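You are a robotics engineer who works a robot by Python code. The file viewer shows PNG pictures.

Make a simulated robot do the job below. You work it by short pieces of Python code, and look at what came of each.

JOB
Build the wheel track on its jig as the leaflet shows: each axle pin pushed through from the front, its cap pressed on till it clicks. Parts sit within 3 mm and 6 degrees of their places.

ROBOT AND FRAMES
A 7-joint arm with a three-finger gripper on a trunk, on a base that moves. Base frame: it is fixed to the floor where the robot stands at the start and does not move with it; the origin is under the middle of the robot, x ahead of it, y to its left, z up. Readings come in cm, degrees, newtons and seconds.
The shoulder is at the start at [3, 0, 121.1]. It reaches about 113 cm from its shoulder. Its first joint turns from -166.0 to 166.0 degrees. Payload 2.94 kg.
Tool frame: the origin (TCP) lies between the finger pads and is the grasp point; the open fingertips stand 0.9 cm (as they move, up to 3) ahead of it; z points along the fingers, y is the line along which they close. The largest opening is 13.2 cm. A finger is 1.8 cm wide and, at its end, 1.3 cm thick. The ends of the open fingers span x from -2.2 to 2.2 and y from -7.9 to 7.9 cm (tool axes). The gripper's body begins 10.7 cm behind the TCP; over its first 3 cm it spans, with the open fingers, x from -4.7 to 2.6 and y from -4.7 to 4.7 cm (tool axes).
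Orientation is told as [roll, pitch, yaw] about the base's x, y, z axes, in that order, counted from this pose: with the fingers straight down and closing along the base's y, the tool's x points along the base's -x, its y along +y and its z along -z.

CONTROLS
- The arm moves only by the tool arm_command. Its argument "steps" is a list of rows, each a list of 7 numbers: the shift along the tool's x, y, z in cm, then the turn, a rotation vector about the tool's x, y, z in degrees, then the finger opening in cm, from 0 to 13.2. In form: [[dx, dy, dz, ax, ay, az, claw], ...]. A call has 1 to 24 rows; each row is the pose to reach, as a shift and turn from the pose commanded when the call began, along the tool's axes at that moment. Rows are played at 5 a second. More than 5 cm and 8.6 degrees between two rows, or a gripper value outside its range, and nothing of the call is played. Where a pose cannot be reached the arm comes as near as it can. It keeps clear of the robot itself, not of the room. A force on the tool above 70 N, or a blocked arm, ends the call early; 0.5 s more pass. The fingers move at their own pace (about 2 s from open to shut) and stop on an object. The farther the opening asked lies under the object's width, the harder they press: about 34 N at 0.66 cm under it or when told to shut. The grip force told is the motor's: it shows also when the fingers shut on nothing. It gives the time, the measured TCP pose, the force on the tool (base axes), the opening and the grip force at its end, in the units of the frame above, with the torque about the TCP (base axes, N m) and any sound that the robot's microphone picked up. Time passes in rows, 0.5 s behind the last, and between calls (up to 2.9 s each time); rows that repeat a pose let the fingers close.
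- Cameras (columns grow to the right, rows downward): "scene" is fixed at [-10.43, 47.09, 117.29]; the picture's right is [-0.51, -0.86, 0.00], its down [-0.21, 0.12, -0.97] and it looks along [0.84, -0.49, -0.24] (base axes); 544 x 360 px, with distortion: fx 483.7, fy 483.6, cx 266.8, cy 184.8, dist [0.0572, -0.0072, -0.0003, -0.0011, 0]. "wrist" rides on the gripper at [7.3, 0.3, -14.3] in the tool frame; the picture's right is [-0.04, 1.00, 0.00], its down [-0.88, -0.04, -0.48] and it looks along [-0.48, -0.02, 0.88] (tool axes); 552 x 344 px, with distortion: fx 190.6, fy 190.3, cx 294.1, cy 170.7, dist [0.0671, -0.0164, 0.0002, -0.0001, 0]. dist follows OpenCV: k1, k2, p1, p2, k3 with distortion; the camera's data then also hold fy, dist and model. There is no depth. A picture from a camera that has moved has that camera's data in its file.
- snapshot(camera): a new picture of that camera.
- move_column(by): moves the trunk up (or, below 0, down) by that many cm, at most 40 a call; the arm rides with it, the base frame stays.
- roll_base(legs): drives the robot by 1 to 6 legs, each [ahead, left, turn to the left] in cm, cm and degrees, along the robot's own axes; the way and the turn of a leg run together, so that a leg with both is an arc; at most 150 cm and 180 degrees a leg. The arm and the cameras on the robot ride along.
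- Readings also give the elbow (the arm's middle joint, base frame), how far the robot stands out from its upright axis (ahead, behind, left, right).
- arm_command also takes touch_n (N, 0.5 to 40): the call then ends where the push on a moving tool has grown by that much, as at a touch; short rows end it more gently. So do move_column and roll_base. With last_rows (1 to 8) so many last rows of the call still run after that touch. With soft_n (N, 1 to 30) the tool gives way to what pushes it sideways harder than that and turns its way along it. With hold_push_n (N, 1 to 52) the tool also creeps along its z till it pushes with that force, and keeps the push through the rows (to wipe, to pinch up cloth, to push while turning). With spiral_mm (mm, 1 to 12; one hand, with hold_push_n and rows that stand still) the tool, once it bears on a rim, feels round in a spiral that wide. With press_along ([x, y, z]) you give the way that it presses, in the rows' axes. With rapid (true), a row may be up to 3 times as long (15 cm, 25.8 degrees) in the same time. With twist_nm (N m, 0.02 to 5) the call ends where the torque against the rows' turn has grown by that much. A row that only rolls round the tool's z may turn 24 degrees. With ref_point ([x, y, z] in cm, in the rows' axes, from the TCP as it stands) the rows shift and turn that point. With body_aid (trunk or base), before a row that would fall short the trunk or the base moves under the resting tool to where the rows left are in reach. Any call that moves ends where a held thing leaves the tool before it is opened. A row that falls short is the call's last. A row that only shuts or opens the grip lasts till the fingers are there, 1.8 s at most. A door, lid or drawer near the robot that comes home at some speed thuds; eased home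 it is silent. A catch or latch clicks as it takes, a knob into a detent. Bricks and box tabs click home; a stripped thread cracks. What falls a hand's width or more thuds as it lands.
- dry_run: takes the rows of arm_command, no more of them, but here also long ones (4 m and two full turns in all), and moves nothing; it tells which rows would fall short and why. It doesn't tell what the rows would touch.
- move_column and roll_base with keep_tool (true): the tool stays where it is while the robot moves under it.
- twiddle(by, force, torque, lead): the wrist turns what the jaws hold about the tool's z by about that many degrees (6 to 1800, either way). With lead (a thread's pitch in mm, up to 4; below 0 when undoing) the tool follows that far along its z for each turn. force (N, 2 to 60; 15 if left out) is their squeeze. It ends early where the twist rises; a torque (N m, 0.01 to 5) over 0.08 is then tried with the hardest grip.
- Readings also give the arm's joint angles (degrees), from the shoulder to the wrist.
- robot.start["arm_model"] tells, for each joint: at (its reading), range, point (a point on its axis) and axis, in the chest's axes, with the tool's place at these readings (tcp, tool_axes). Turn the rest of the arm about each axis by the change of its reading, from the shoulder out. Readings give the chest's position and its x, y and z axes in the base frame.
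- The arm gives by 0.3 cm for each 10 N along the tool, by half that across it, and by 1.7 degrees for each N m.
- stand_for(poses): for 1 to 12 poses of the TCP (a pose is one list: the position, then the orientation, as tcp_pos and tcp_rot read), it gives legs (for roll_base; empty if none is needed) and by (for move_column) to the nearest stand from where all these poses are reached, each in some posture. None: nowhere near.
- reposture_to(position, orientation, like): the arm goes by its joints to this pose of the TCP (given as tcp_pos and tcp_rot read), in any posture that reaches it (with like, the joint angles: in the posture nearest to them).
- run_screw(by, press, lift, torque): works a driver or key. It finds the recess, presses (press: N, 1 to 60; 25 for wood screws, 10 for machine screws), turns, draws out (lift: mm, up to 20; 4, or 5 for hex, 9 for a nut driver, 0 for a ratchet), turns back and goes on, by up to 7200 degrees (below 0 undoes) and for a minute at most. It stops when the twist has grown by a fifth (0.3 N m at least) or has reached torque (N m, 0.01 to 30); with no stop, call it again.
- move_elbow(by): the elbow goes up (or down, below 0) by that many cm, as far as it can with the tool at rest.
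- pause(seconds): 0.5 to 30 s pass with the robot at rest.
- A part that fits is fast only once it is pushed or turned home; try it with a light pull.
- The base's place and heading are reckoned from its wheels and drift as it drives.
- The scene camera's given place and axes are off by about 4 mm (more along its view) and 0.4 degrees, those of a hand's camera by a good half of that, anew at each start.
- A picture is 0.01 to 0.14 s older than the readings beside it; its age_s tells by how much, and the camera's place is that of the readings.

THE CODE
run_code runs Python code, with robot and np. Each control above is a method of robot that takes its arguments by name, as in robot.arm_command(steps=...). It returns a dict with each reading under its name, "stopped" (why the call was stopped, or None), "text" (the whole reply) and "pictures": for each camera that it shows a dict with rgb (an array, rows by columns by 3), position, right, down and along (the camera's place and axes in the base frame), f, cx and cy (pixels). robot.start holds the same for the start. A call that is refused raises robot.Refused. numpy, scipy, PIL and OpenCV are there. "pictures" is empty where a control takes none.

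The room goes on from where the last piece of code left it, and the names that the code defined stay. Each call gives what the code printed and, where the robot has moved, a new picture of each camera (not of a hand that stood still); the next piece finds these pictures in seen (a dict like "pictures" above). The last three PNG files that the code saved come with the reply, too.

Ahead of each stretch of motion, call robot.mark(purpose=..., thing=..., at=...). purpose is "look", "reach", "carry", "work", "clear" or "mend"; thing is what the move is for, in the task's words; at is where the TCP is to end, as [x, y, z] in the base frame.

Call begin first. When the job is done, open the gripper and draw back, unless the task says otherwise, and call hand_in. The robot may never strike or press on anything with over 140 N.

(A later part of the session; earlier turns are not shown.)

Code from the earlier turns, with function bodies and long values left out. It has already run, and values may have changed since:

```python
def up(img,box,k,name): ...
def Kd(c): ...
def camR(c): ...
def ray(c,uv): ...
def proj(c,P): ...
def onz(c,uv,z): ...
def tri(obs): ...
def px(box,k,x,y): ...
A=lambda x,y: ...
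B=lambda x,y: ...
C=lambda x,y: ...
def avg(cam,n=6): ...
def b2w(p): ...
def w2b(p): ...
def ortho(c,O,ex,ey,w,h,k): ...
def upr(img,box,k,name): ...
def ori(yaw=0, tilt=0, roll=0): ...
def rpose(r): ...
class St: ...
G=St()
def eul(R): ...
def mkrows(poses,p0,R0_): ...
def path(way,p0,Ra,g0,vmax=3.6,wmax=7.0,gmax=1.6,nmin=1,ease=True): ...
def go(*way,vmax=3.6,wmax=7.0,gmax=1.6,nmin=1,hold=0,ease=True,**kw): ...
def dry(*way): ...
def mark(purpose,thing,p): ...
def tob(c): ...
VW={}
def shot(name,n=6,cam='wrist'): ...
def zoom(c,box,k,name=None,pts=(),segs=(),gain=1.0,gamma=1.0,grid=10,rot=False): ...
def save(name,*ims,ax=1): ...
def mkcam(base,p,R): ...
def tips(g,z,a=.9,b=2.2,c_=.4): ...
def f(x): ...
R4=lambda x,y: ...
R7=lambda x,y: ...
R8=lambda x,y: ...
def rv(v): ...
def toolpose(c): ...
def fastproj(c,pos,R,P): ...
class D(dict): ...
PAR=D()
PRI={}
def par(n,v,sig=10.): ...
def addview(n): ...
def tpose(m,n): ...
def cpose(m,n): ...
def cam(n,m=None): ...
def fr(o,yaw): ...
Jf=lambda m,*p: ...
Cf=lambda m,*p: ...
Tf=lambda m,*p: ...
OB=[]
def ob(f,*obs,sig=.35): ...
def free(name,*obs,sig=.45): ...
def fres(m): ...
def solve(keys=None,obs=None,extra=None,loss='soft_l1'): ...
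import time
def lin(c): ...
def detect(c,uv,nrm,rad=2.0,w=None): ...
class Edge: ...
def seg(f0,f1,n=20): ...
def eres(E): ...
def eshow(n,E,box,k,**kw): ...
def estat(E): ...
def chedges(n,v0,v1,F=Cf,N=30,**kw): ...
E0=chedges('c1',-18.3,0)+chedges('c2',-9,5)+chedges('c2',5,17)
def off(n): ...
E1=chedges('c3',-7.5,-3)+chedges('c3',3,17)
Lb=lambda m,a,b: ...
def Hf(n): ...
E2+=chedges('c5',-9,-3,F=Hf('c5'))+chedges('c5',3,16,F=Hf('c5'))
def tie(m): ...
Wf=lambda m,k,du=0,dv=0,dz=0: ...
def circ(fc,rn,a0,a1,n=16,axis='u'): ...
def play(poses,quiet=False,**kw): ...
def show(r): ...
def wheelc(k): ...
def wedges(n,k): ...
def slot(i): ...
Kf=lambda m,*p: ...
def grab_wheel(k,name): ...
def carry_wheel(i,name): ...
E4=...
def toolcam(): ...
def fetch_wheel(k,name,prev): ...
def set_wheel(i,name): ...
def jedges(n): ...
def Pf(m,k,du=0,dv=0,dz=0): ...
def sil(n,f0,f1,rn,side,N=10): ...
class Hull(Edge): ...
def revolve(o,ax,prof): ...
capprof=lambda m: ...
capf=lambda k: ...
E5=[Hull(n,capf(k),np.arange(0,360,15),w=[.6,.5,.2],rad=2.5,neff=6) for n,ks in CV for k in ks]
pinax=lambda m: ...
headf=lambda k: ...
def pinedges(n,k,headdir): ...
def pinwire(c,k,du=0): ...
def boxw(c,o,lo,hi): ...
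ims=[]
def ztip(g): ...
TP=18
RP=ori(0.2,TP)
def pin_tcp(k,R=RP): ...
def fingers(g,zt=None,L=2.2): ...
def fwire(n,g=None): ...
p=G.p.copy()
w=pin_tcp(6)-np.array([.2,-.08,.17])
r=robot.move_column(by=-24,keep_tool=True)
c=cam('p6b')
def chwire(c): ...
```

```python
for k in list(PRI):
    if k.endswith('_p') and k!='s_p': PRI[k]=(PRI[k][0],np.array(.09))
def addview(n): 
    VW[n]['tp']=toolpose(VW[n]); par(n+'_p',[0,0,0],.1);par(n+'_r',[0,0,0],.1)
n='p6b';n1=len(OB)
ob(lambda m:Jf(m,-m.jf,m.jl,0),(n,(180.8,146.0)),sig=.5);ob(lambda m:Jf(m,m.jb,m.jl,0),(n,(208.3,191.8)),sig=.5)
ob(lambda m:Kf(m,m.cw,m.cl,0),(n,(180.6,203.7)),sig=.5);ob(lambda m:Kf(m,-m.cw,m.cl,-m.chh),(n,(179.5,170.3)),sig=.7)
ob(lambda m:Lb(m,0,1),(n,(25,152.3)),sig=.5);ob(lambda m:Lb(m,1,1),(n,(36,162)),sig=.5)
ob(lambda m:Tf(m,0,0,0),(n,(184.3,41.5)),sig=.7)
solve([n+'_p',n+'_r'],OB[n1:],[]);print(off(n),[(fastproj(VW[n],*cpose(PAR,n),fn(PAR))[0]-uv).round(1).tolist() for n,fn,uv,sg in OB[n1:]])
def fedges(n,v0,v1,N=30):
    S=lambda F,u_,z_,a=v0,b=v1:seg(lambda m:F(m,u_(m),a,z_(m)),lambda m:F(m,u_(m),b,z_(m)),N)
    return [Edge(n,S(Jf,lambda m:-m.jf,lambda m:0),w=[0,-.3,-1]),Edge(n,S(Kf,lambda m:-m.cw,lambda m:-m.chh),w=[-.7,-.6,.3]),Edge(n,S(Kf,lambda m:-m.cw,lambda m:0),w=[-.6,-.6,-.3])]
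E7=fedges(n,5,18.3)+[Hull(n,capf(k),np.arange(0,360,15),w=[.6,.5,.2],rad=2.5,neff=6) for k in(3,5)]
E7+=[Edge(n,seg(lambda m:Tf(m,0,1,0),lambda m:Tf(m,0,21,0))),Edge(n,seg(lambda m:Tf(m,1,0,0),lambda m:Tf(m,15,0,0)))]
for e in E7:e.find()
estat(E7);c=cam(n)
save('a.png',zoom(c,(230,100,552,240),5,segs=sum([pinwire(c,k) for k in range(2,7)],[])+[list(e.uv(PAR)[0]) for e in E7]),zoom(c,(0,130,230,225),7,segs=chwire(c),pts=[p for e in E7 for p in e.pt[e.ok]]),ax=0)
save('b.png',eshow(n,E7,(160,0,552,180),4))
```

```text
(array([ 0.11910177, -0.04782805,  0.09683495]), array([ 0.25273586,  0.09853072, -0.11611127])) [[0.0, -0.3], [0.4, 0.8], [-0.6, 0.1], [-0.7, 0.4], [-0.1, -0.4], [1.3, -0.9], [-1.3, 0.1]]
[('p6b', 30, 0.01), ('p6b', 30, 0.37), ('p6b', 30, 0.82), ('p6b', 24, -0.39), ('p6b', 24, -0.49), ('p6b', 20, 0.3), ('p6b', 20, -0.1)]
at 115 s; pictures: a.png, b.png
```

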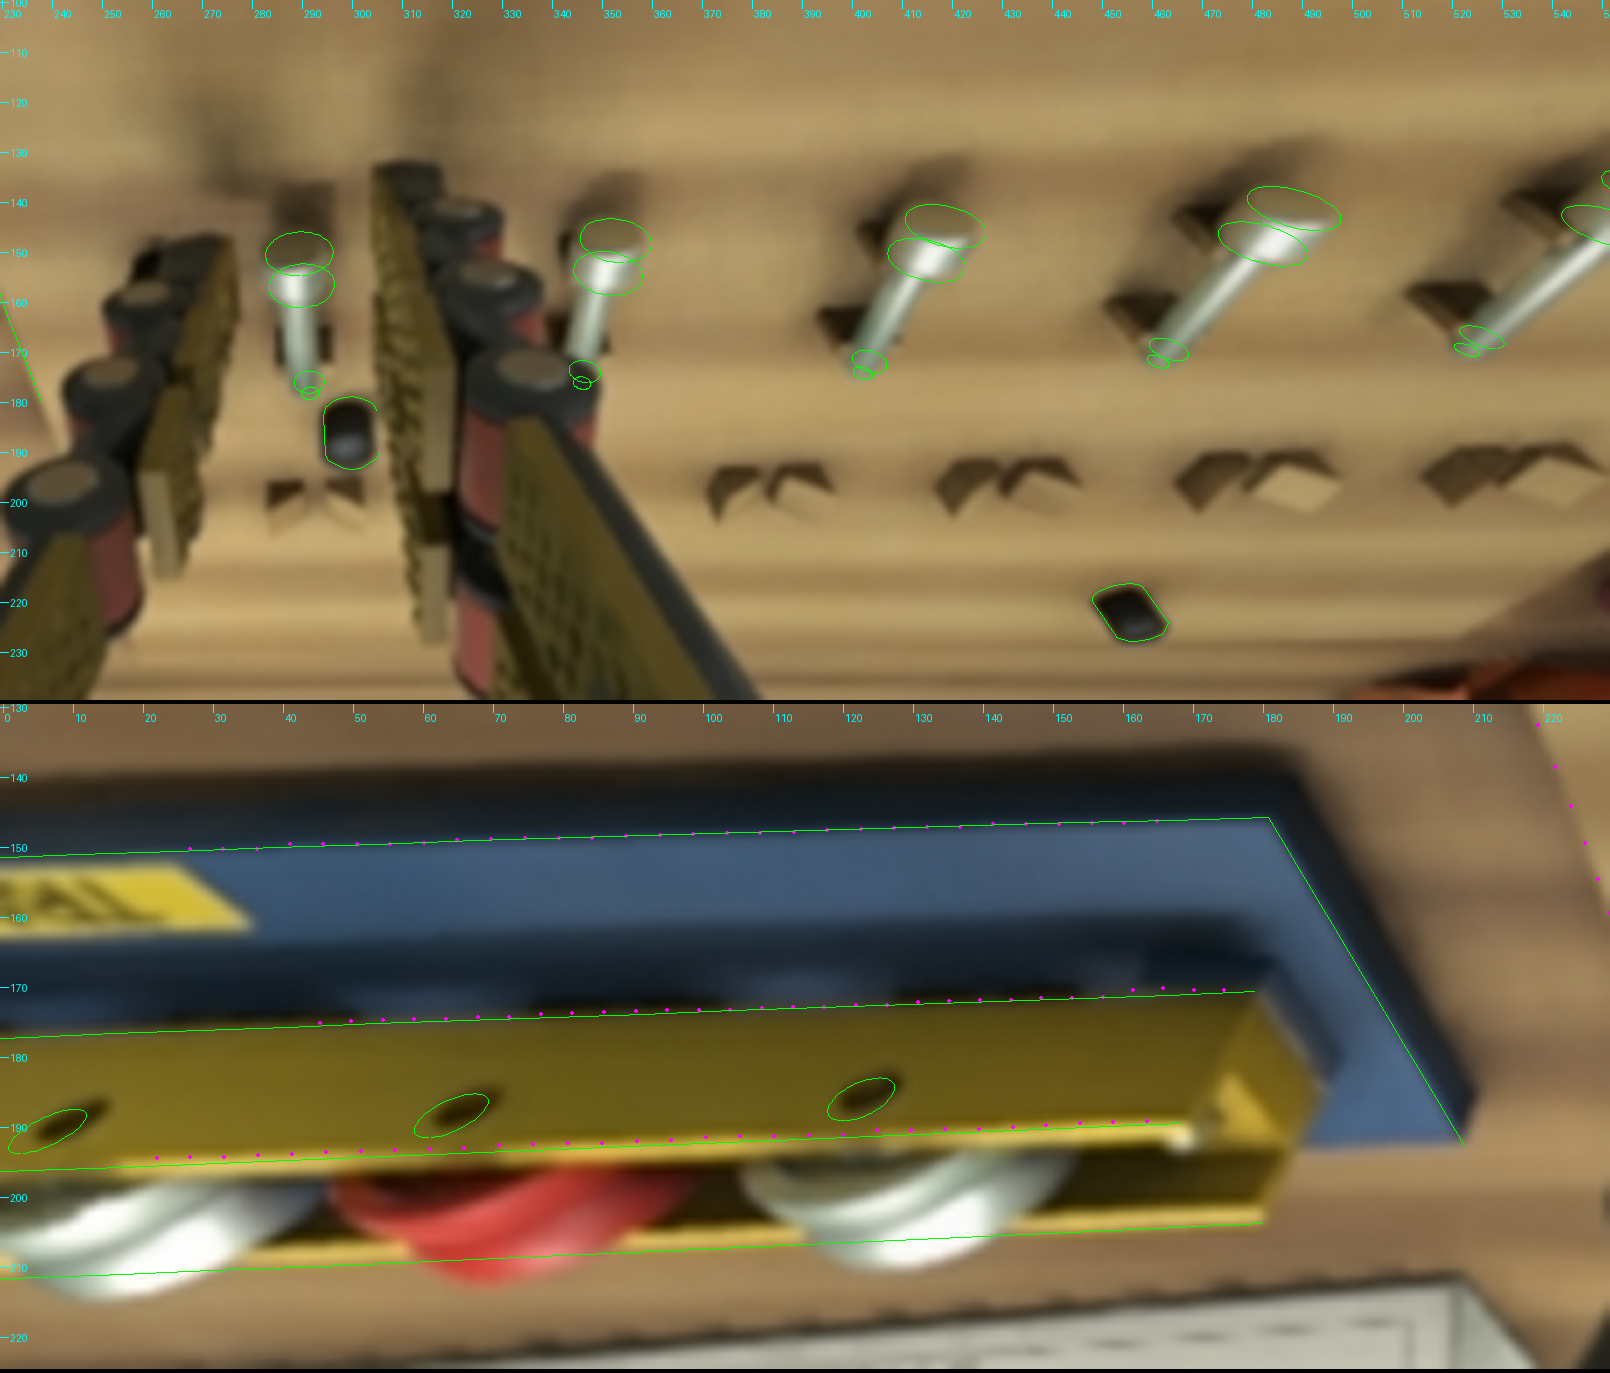

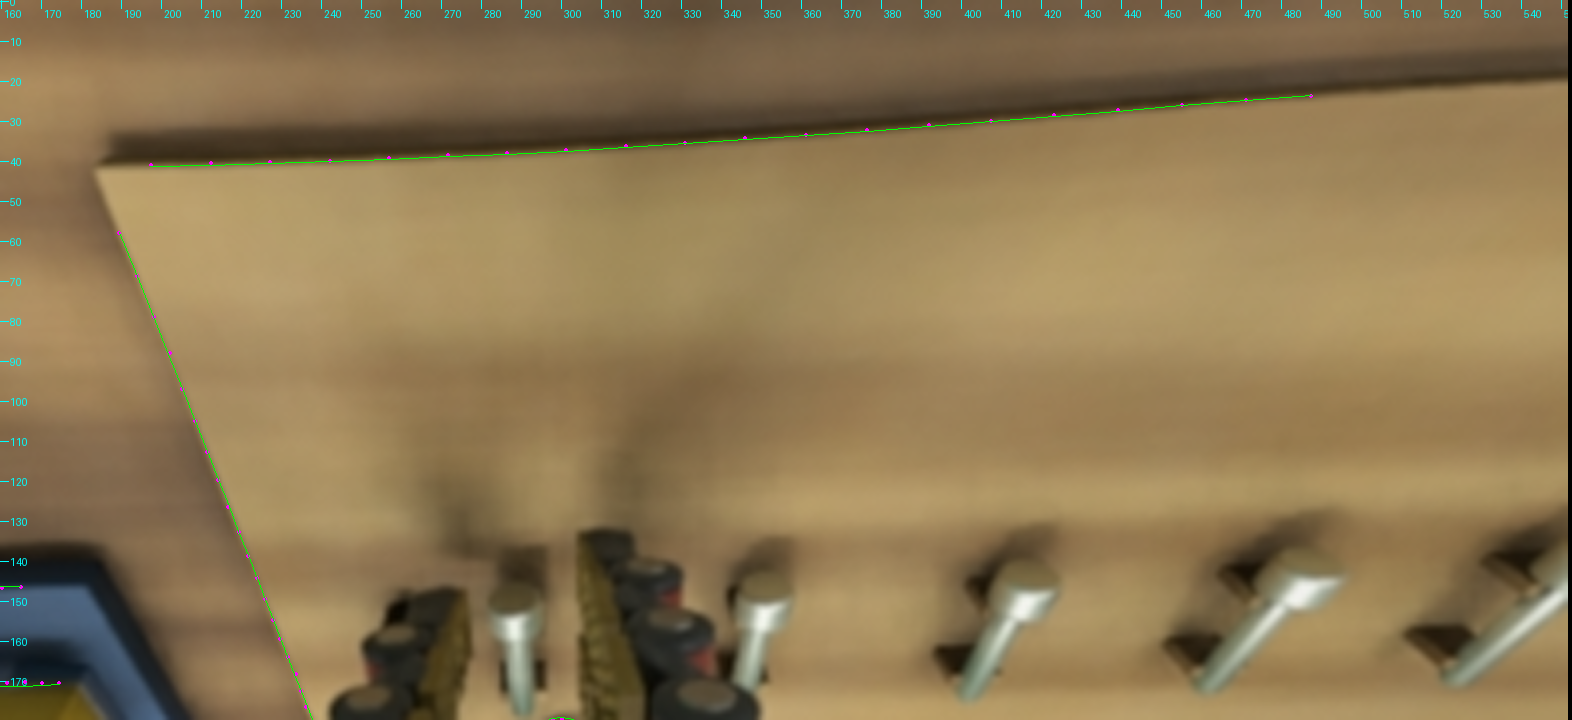

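```python
n='p6b'
save('a.png',zoom(VW[n],(275,135,365,195),9,gamma=.8,gain=1.2),zoom(VW[n],(390,130,500,180),9,gamma=.8,gain=1.2))
PRI['rh']=(np.array(.69),np.array(.015));PRI['rs']=(np.array(.35),np.array(.01));PRI['lh']=(np.array(.88),np.array(.03));PRI['pl']=(np.array(4.3),np.array(.05))
def chroma(c):
    im=c['rgb'].astype(np.float32);s_=im.sum(-1)+30
    return (im[...,0]-im[...,2])/s_,(im[...,0]-im[...,1])/s_
a,b=chroma(VW[n]);im=np.clip(np.dstack([b*2500+40]*3),0,255).astype(np.uint8)
save('b.png',zoom(im,(275,135,365,195),9),zoom(im,(390,130,500,180),9))
```

```text
at 115 s; pictures: a.png, b.png
```

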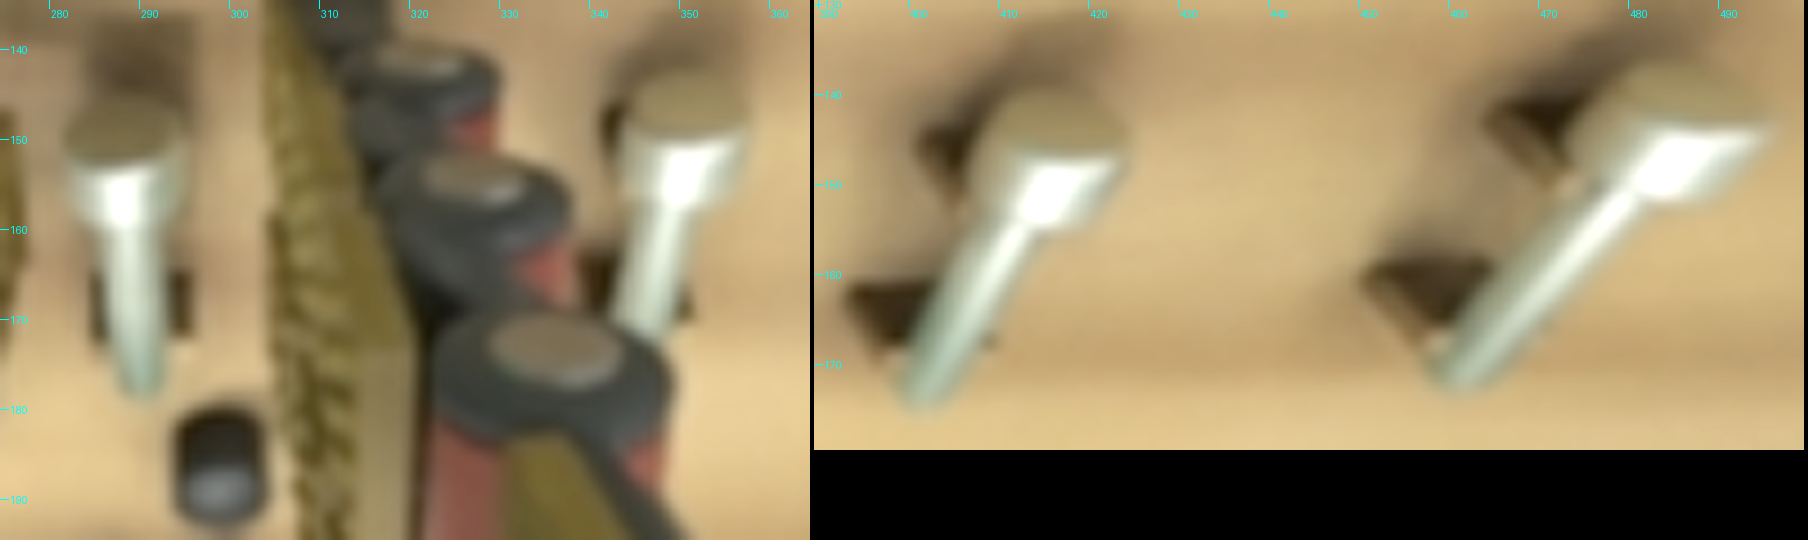

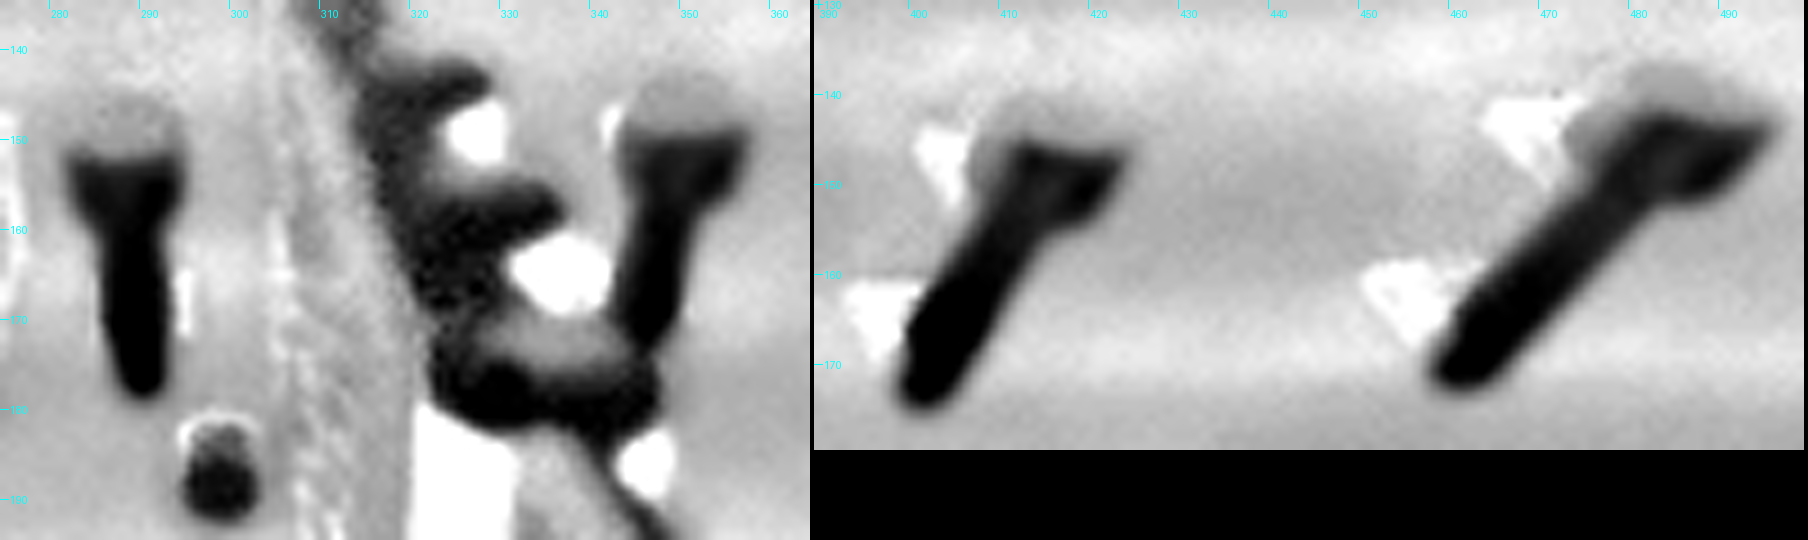

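```python
WB=np.array([2.,-2,0])
def pinedges(n,k,headdir=None,tipdir=None):
    E=[]
    for sd_ in(1,-1):
        E.append(Edge(n,sil(n,lambda m:Pf(m,k,1.7),lambda m:Pf(m,k,2.8),lambda m:m.rs,sd_),neff=3,w=-WB*sd_,sig=.4))
    if headdir is not None: E.append(Hull(n,headf(k),headdir+np.arange(-30,31,10),w=WB,neff=1,sig=.5))
    else: E.append(Edge(n,circ(lambda m:Pf(m,k,0),lambda m:m.rh,70,125,8),neff=2,sig=.4))
    E.append(Hull(n,lambda m:revolve(Pf(m,k,m.pl),pinax(m),[(.19,0),(m.rs,-.4)]),tipdir+np.arange(-30,31,15),w=WB,neff=2,sig=.5))
    return E
E6=[]
for n,ks in[('g5',[5,6]),('c1',[3,5,6]),('c2',[1,4]),('c3',[4]),('a1',[6]),('j2',[5,6]),('g2',[2,3]),('g1',[1,2])]:
    for k in ks: E6+=pinedges(n,k,0,180) if n[0]=='c' else pinedges(n,k,0,180)
E6+=pinedges('p6b',6,None,88)+pinedges('p6b',4,None,110)+pinedges('p6b',3,None,125)
ALL=E0+E1+E2+E4+E5+E6+E7
def tie2(m): return np.r_[(m.K-Jf(m,0,0,m.pad[2]+m.chh))/[.05,.05,.01],(m.Ky-m.Jy)/.12,(m.Cc[2]-m.chh-m.tray[2])/.02,(m.Py-m.Ty)/.05,(m.Wy-m.Ty)/.05]
for e in E6+E7:e.find()
estat(E6)
skip=('g3','g4','h1','h3','h4','h6','a3','p6_')
keys=[k for k in PAR if not k.startswith(skip) and k not in('wr','ww')]
t=time.time()
so,sd=solve(keys,OB,[fres,eres(ALL),tie,tie2]);print(time.time()-t)
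for e in E6+E7:e.find()
estat(E6+E7)
for k in ('hp','hr','J','Jy','K','Ky','hz','chh','cw','ci','tray','Ty','Pn','Py','rh','rs','lh','pl','cr','ch','cc','fz','fz0','fx'): print(k,np.round(PAR[k],3),'+-',np.round(sd[k],3))
print([np.round(PAR['pd%d'%k],2).tolist() for k in range(1,7)]);print(off('p6b'))
c=cam('p6b')
save('a.png',zoom(c,(270,130,500,200),7,segs=sum([pinwire(c,k) for k in range(3,7)],[])),zoom(c,(0,130,230,225),7,segs=chwire(c),pts=[p for e in E7 for p in e.pt[e.ok]]),ax=0)
```

```text
[('g5', 10, -0.8), ('g5', 10, -0.86), ('g5', 7, 0.11), ('g5', 5, 0.09), ('g5', 10, -0.58), ('g5', 10, -0.24), ('g5', 7, -0.32), ('g5', 5, 0.56), ('c1', 10, -0.32), ('c1', 10, -0.3), ('c1', 7, -0.35), ('c1', 5, -0.35), ('c1', 10, -0.34), ('c1', 10, -0.31), ('c1', 7, -0.03), ('c1', 5, -0.06), ('c1', 10, -0.38), ('c1', 10, 0.08), ('c1', 7, -0.72), ('c1', 5, -0.04), ('c2', 10, -0.35), ('c2', 10, -0.49), ('c2', 7, -0.67), ('c2', 5, 0.18), ('c2', 10, -0.31), ('c2', 10, -0.21), ('c2', 7, -0.6), ('c2', 5, -0.46), ('c3', 10, -0.32), ('c3', 10, 0.08), ('c3', 2, -1.51), ('c3', 5, -0.45), ('a1', 10, -0.6), ('a1', 10, -0.55), ('a1', 7, -0.01), ('a1', 5, 0.51), ('j2', 10, -0.03), ('j2', 10, -0.38), ('j2', 7, 0.71), ('j2', 5, -0.41), ('j2', 10, -0.58), ('j2', 10, -0.04), ('j2', 7, 1.13), ('j2', 5, -0.41), ('g2', 10, -0.63), ('g2', 10, -0.67), ('g2', 7, -0.02), ('g2', 5, 0.11), ('g2', 10, -0.45), ('g2', 10, 0.18), ('g2', 7, 0.02), ('g2', 5, -0.0), ('g1', 10, -0.88), ('g1', 10, -0.14), ('g1', 7, -0.14), ('g1', 5, -0.28), ('g1', 10, -0.58), ('g1', 10, -0.36), ('g1', 7, 0.2), ('g1', 5, 0.12), ('p6b', 9, -1.95), ('p6b', 10, -1.18), ('p6b', 8, -1.36), ('p6b', 5, -1.02), ('p6b', 9, -1.49), ('p6b', 10, -1.56), ('p6b', 5, -1.67), ('p6b', 5, -0.36), ('p6b', 10, -0.81), ('p6b', 10, -0.89), ('p6b', 7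, -1.62), ('p6b', 5, 0.15)]
157.28263354301453
[('g5', 10, -0.05), ('g5', 10, -0.3), ('g5', 7, 0.05), ('g5', 5, 0.29), ('g5', 10, 0.02), ('g5', 10, 0.19), ('g5', 7, -0.01), ('g5', 5, 0.47), ('c1', 10, -0.09), ('c1', 10, -0.13), ('c1', 7, -0.68), ('c1', 5, -0.03), ('c1', 10, 0.13), ('c1', 10, 0.0), ('c1', 7, -0.23), ('c1', 5, 0.05), ('c1', 10, 0.03), ('c1', 10, 0.19), ('c1', 7, -0.99), ('c1', 5, 0.02), ('c2', 10, 0.14), ('c2', 10, -0.08), ('c2', 7, -0.75), ('c2', 5, 0.17), ('c2', 10, -0.0), ('c2', 10, -0.02), ('c2', 7, -1.31), ('c2', 5, 0.04), ('c3', 10, 0.09), ('c3', 10, -0.02), ('c3', 0, None), ('c3', 5, -0.04), ('a1', 10, 0.02), ('a1', 10, -0.08), ('a1', 7, 0.22), ('a1', 5, 0.38), ('j2', 10, 0.37), ('j2', 10, -0.16), ('j2', 7, 0.24), ('j2', 5, -0.34), ('j2', 10, -0.18), ('j2', 10, 0.2), ('j2', 7, 0.63), ('j2', 5, -0.11), ('g2', 10, 0.01), ('g2', 10, -0.16), ('g2', 7, 0.06), ('g2', 5, -0.04), ('g2', 10, -0.04), ('g2', 10, 0.31), ('g2', 7, 0.03), ('g2', 5, 0.11), ('g1', 10, -0.34), ('g1', 10, 0.3), ('g1', 7, -0.06), ('g1', 5, -0.34), ('g1', 10, 0.03), ('g1', 10, -0.0), ('g1', 7, 0.09), ('g1', 5, 0.23), ('p6b', 10, -0.68), ('p6b', 10, -0.08), ('p6b', 8, -0.02), ('p6b', 5, -0.28), ('p6b', 10, -0.07), ('p6b', 10, -0.16), ('p6b', 8, -0.53), ('p6b', 5, 0.03), ('p6b', 10, 0.38), ('p6b', 10, 0.11), ('p6b', 8, -0.39), ('p6b', 5, 0.32), ('p6b', 30, -0.02), ('p6b', 30, -0.14), ('p6b', 27, 0.04), ('p6b', 24, -0.23), ('p6b', 24, -0.19), ('p6b', 20, 0.05), ('p6b', 20, 0.06)]
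hp [0.134 0.308 0.208] +- [0.024 0.023 0.042]
hr [-0.318  0.142 -0.279] +- [0.065 0.063 0.045]
J [ 75.556 -50.36   81.011] +- [0.031 0.035 0.051]
Jy -0.065 +- 0.051
K [ 75.589 -50.324  84.469] +- [0.03  0.042 0.05 ]
Ky -0.096 +- 0.057
hz -0.713 +- 0.041
chh 2.614 +- 0.022
cw 1.274 +- 0.004
ci 0.904 +- 0.004
tray [ 62.765 -26.235  80.608] +- [0.03  0.036 0.05 ]
Ty 0.191 +- 0.065
Pn [71.762 -0.101 81.938] +- [0.043 0.031 0.05 ]
Py 0.189 +- 0.077
rh 0.656 +- 0.02
rs 0.359 +- 0.004
lh 0.88 +- 0.03
pl 4.348 +- 0.018
cr 0.721 +- 0.004
ch 1.284 +- 0.047
cc 0.158 +- 0.054
fz [2.971 2.721] +- [0.057 0.058]
fz0 0.899 +- 0.036
fx [0.881 2.152 0.433] +- [0.014 0.016 0.015]
[[0.01, -0.01], [0.0, -0.0], [-0.02, 0.01], [0.01, 0.01], [0.0, -0.01], [-0.01, -0.0]]
(array([0.12730859, 0.08664313, 0.1801467 ]), array([ 0.00636551,  0.25745048, -0.19486746]))
at 115 s; pictures: a.png
```

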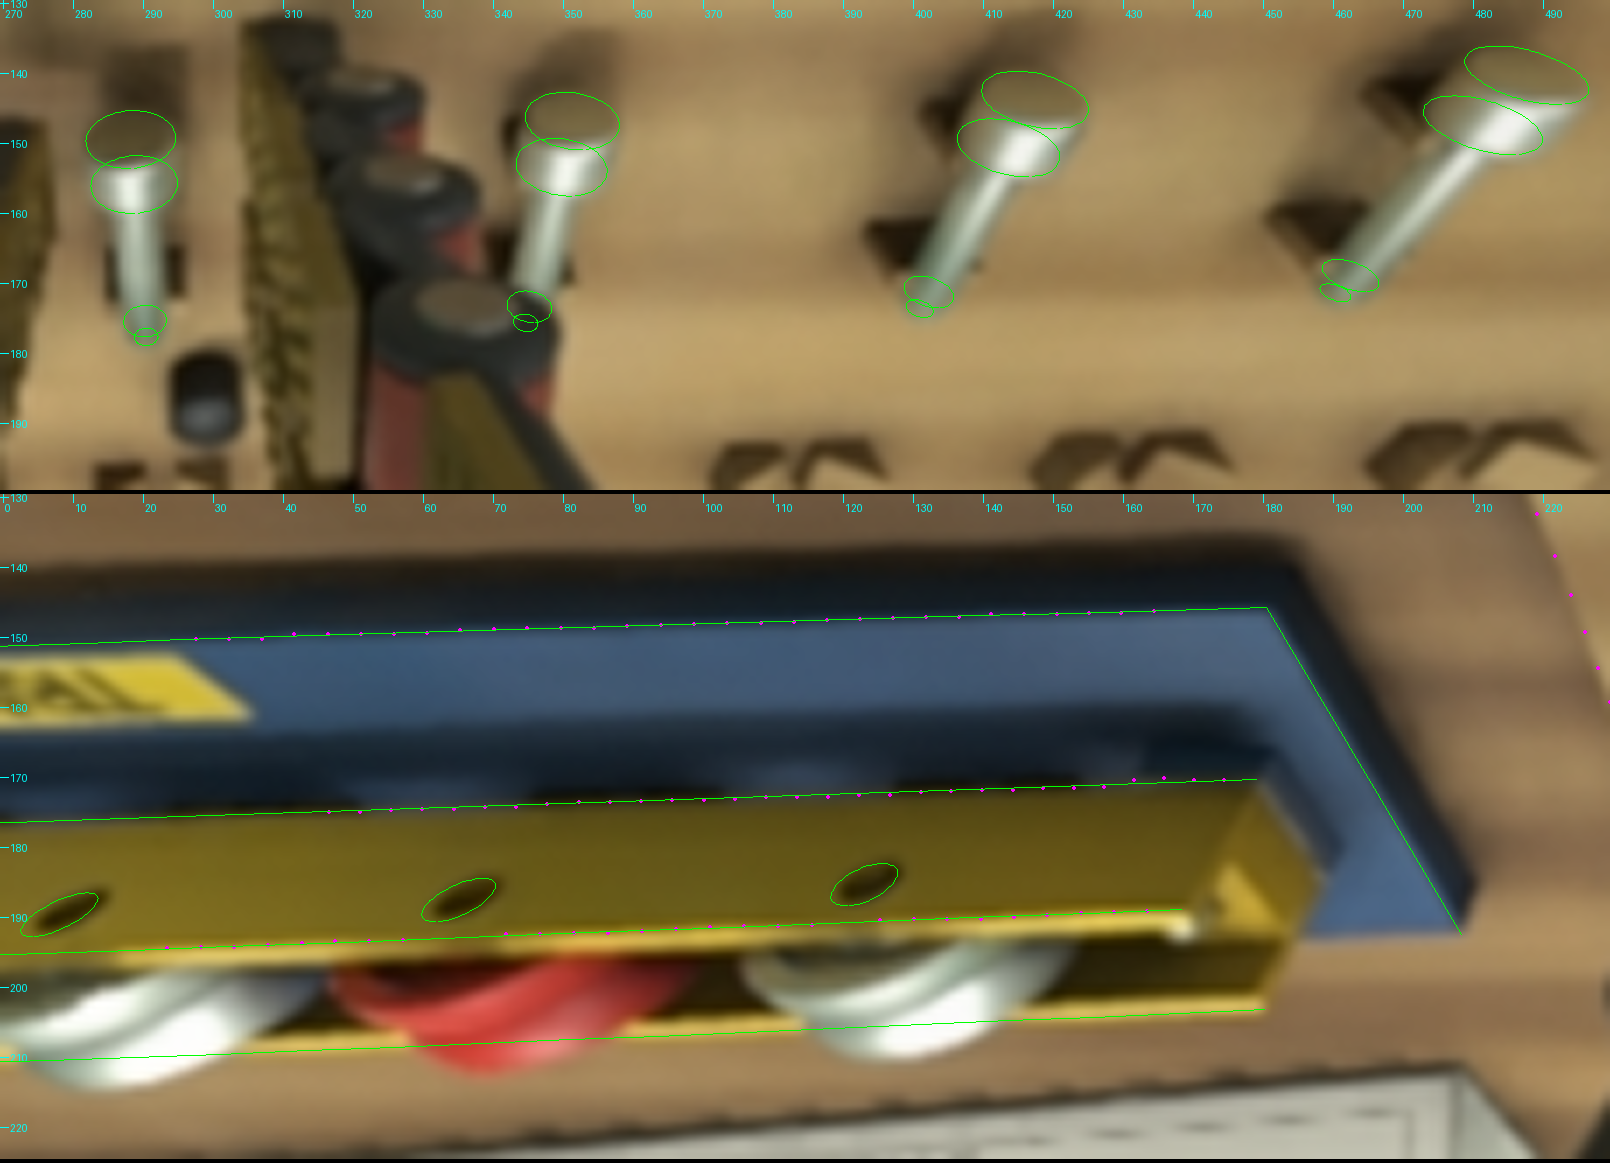

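```python
G.off=off('p6b')[0];w=pin_tcp(6,tpose(PAR,'p6b')[1])+[0,0,.02]-G.off;print(w)
r=go((w,None,2.2),vmax=.6,touch_n=4)
shot('p6c');addview('p6c')
r=go((None,None,.5),gmax=5,hold=1)
shot('p6d');addview('p6d')
save('a.png',*[zoom(VW[n],(260,120,330,200),12,segs=pinwire(cam(n),6),gamma=.8) for n in('p6c','p6d')])
```

```text
[ 70.53357288 -19.3015805   84.14717496]
t 117.6 p [ 70.69 -19.22  84.34] cmd [ 70.53 -19.3   84.15] e [  0.  -17.8  -0. ] F [0.7 0.4 1.7] T [ 0.03  0.   -0.04] open 2.21 gf 0.1 stop 
t 118.5 p [ 70.7  -19.17  84.38] cmd [ 70.53 -19.3   84.15] e [ -0.2 -17.8   0.1] F [1.2 1.4 0.5] T [ 0.03 -0.01  0.02] open 1.42 gf 29.5 stop 
   | mean force: [0.32, 0.81, 0.62]
at 119 s; pictures: scene, wrist, a.png
```

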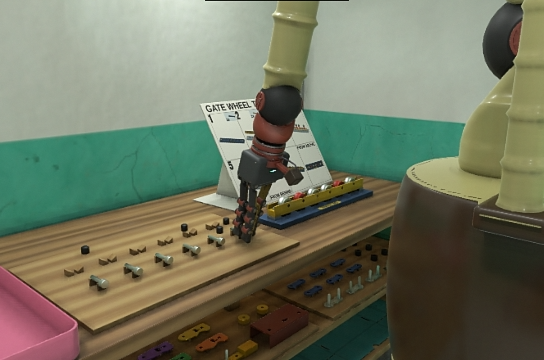

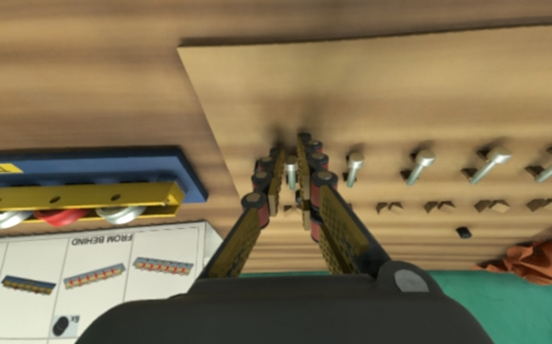

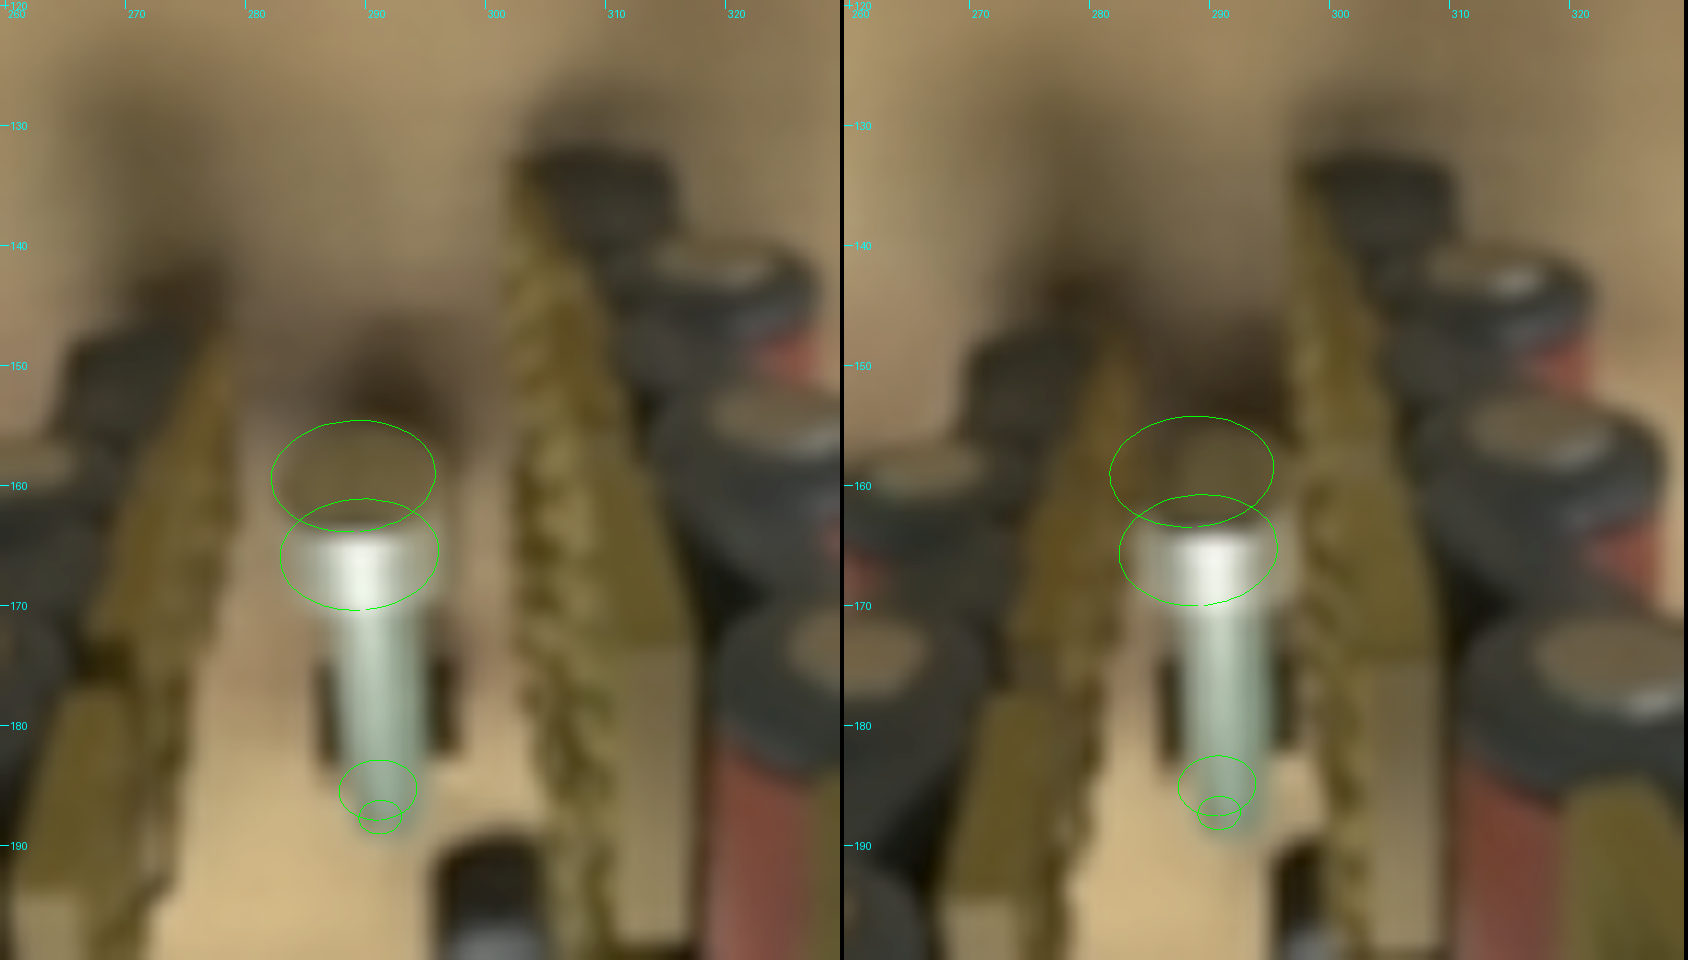

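```python
def trayedges(n):
    v=VW[n]['tp'][0][1]-PAR.tray[1]
    return [Edge(n,seg(lambda m:Tf(m,0,max(1,v-10),0),lambda m:Tf(m,0,min(v+12,45),0)),w=[-.6,-.5,-.3])]
def locate(n,E,obs=(),it=2,more=()):
    for _ in range(it):
        for e in E:e.find()
        so,sd=solve([n+'_p',n+'_r']+list(more),list(obs),[eres(E)])
    for e in E:e.find()
    return sd
n='p6d';E=trayedges(n)+fedges(n,5.5,18.3)+[Hull(n,capf(k),np.arange(0,360,15),w=[.6,.5,.2],rad=2.5,neff=6) for k in(5,)]+pinedges(n,4,None,110)+pinedges(n,3,None,125)+[Edge(n,seg(lambda m:Tf(m,1,0,0),lambda m:Tf(m,15,0,0)))]
sd=locate(n,E);estat(E);print(off(n),sd[n+'_p'])
p,R=tpose(PAR,n);HP=R.T@(Pf(PAR,6)-p);HA=R.T@pinax(PAR);print('head in hand',HP,HA)
def hole(i,m=None,du=0): m=m or PAR;return Kf(m,-m.cw+du,(3.5-i)*5.6,m.hz)
RJ=ori(0.05,TP+.2)
def carry_pin(i):
    t=hole(i,du=-.55)-RJ@(HP+HA*PAR.pl);mark('carry','axle pin',t+[2.9,0,0]);t=t-np.array([.15,0,.15]);p=G.p.copy();d=t-p
    return go((p+[0,0,1.6],None,None),([t[0]-.5,p[1]+d[1]*.2,t[2]+1.2],None,None),([t[0]-.7,p[1]+d[1]*.93,t[2]+.4],RJ,None),(t,None,None))
r=carry_pin(6);print(r['joint angles'])
shot('q6');addview('q6');c=cam('q6')
save('a.png',zoom(c,(180,120,552,240),4,segs=chwire(c)),zoom(c,(260,140,330,215),12,segs=chwire(c),gamma=.8),ax=0)
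```

```text
[('p6d', 20, 0.01), ('p6d', 30, -0.08), ('p6d', 30, -0.13), ('p6d', 29, 0.0), ('p6d', 24, -0.15), ('p6d', 10, -0.16), ('p6d', 10, -0.19), ('p6d', 8, -0.58), ('p6d', 5, -0.03), ('p6d', 10, 0.34), ('p6d', 10, 0.15), ('p6d', 8, -0.47), ('p6d', 5, 0.38), ('p6d', 20, 0.12)]
(array([0.1288527 , 0.12583042, 0.21274933]), array([-0.05655458,  0.37824846, -0.20318489])) [0.00973083 0.01461341 0.01285209]
head in hand [-0.36968854 -0.11632695  2.65913744] [-0.95307197  0.00334655  0.30272532]
t 122.6 p [ 68.2  -64.31  86.09] cmd [ 68.06 -64.22  85.97] e [ -0.  -18.1   0.1] F [ 0.1 -0.7  0.3] T [0.05 0.02 0.01] open 1.42 gf 29.3 stop 
[44.7, -2.3, 83.2, 61.6, 28.8, 27.3, -69.4]
at 123 s; pictures: scene, wrist, a.png
```

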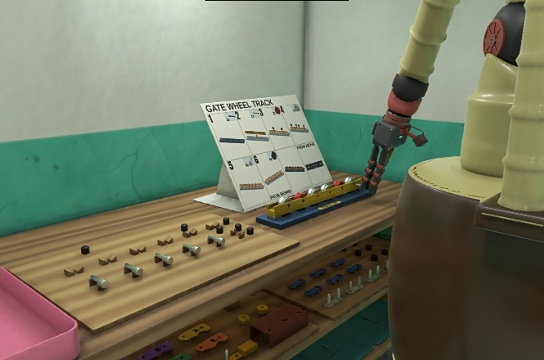

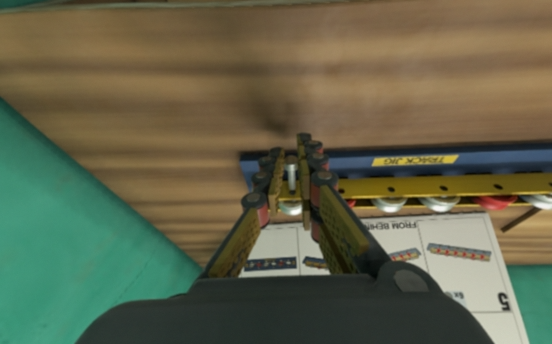

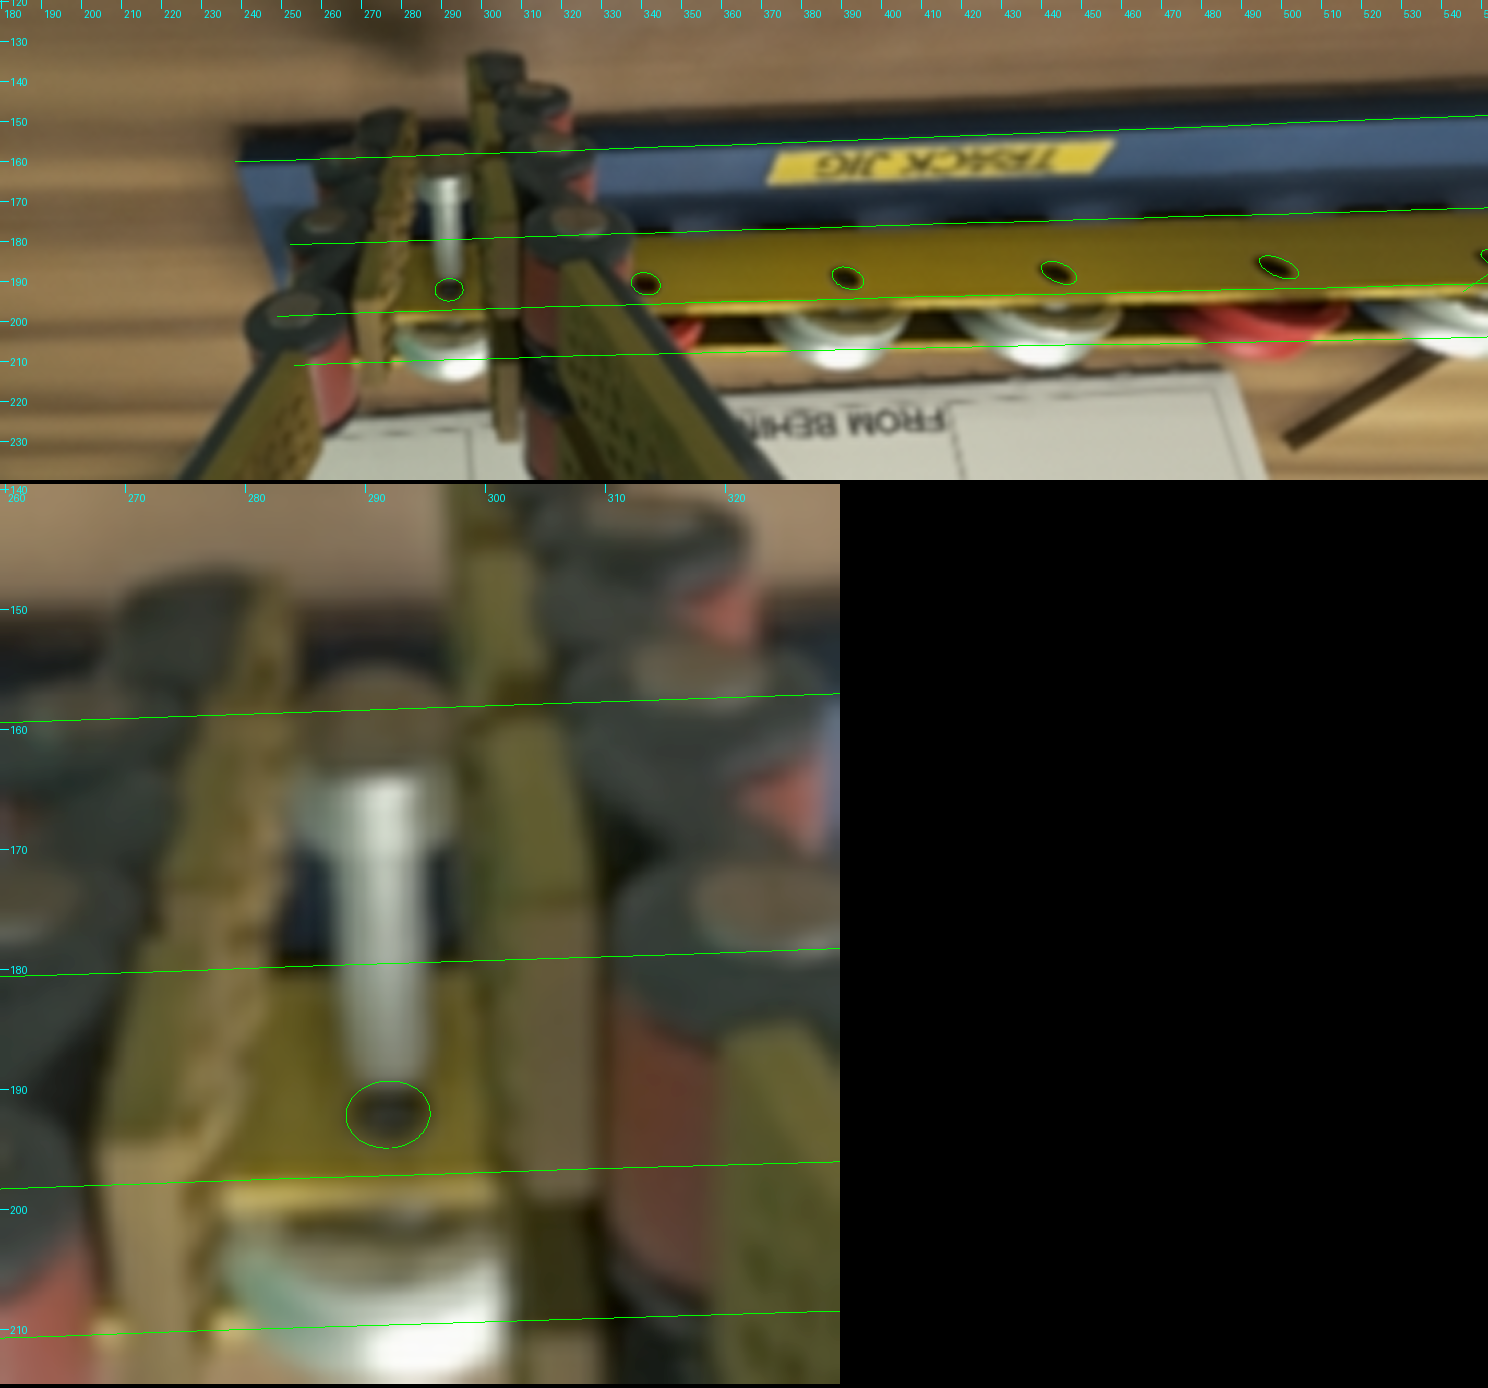

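```python
par('hr0',.38,.05)
def holeedge(n,i): return Hull(n,lambda m:revolve(hole(i,m),[1,0,0],[(m.hr0,0)]),np.arange(0,360,20),w=[.7,.6,0],neff=4,sig=.35)
def clear_of_hand(a): 
    h=np.interp(a[:,1],[128,145,175,185,205,240,275],[0,37,47,50,60,85,105]);l=np.interp(a[:,1],[140,150,170,190,200,230,275],[0,32,40,52,55,70,100])
    return ((a[:,0]>292+h+3)|(a[:,0]<292-l-3))&(a[:,1]<270)
def frontedges(n,i):
    v=(3.5-i)*5.6;E=[]
    for a,b in((max(v-20,-18.3),v-4.5),(v+5,min(v+22,18.3))):
        if b-a>1.5: E+=fedges(n,a,b,24)
    for e in E:e.keep=clear_of_hand
    for e in E[::3]: 
        def k(a,e=e):
            P=e.fn(PAR)[0];return clear_of_hand(a)&(np.abs(P[:,1]-PAR.J[1])>4.9)
        e.keep=k
    E+=[Edge(n,seg(lambda m:Kf(m,-m.cw,v-.9,0),lambda m:Kf(m,-m.cw,v+.6,0),6),w=[-.6,-.6,-.3],neff=1)]
    return E
def inhand(n):
    par(n+'_hp',HP,[.04,.07,.04]);par(n+'_ha',[0,0],[.02,.02])
    def F(m,s_):
        p,R=tpose(m,n);a=HA+[0,m[n+'_ha'][0],0]+m[n+'_ha'][1]*np.cross(HA,[0,1,0]);a=a/np.linalg.norm(a);return p+R@(m[n+'_hp']+a*s_)
    ax=lambda m:F(m,1)-F(m,0)
    E=[Edge(n,sil(n,lambda m:F(m,1.6),lambda m:F(m,3.8),lambda m:m.rs,sd_,12),neff=3,w=np.array([0,0,1.])*sd_,sig=.4) for sd_ in(1,-1)]
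    E+=[Hull(n,lambda m:revolve(F(m,m.pl),ax(m),[(.19,0),(m.rs,-.4)]),88+np.arange(-30,31,15),w=[0,0,-1],neff=2,sig=.5),
        Hull(n,lambda m:revolve(F(m,0),ax(m),[(.69,0)]),88+np.arange(-24,25,8),w=[.4,.4,.4],neff=2,sig=.4),
        Hull(n,lambda m:revolve(F(m,0),ax(m),[(.69,0)]),268+np.arange(-24,25,8),w=[-1,-.3,.3],neff=2,sig=.4)]
    return F,E
n='q6';E=frontedges(n,6)+[holeedge(n,i) for i in(2,3,4)]
sd=locate(n,E,more=['hr0']);estat(E);print(off(n),sd[n+'_p'],PAR.hr0)
F,Ep=inhand(n)
for _ in range(2):
    for e in Ep:e.find()
    solve([n+'_hp',n+'_ha'],[],[eres(Ep)])
estat(Ep);print(PAR[n+'_hp']-HP,np.degrees(PAR[n+'_ha']))
print('tip-hole',F(PAR,PAR.pl)-hole(6),'head-hole',F(PAR,0)-hole(6))
save('a.png',eshow(n,E,(220,130,552,230),5),eshow(n,Ep+[e for e in E if 0],(265,145,320,205),14,gamma=.8),ax=0)
```

```text
[('q6', 10, -0.03), ('q6', 22, -0.19), ('q6', 18, -0.06), ('q6', 6, -0.01), ('q6', 18, 0.01), ('q6', 18, -0.03), ('q6', 18, -0.08)]
(array([0.01775354, 0.02149644, 0.05911936]), array([0.10916035, 0.17068593, 0.14732262])) [0.0490272  0.04123595 0.04202152] 0.3419530807233365
[('q6', 12, -0.12), ('q6', 12, 0.14), ('q6', 5, 0.06), ('q6', 7, -0.08), ('q6', 7, 0.02)]
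[-0.0002384   0.04463249 -0.00166424] [-0.1075692   0.74937574]
tip-hole [-0.69026653  0.07750409 -0.04892548] head-hole [-5.03730447  0.05632619 -0.13676365]
at 123 s; pictures: a.png
```

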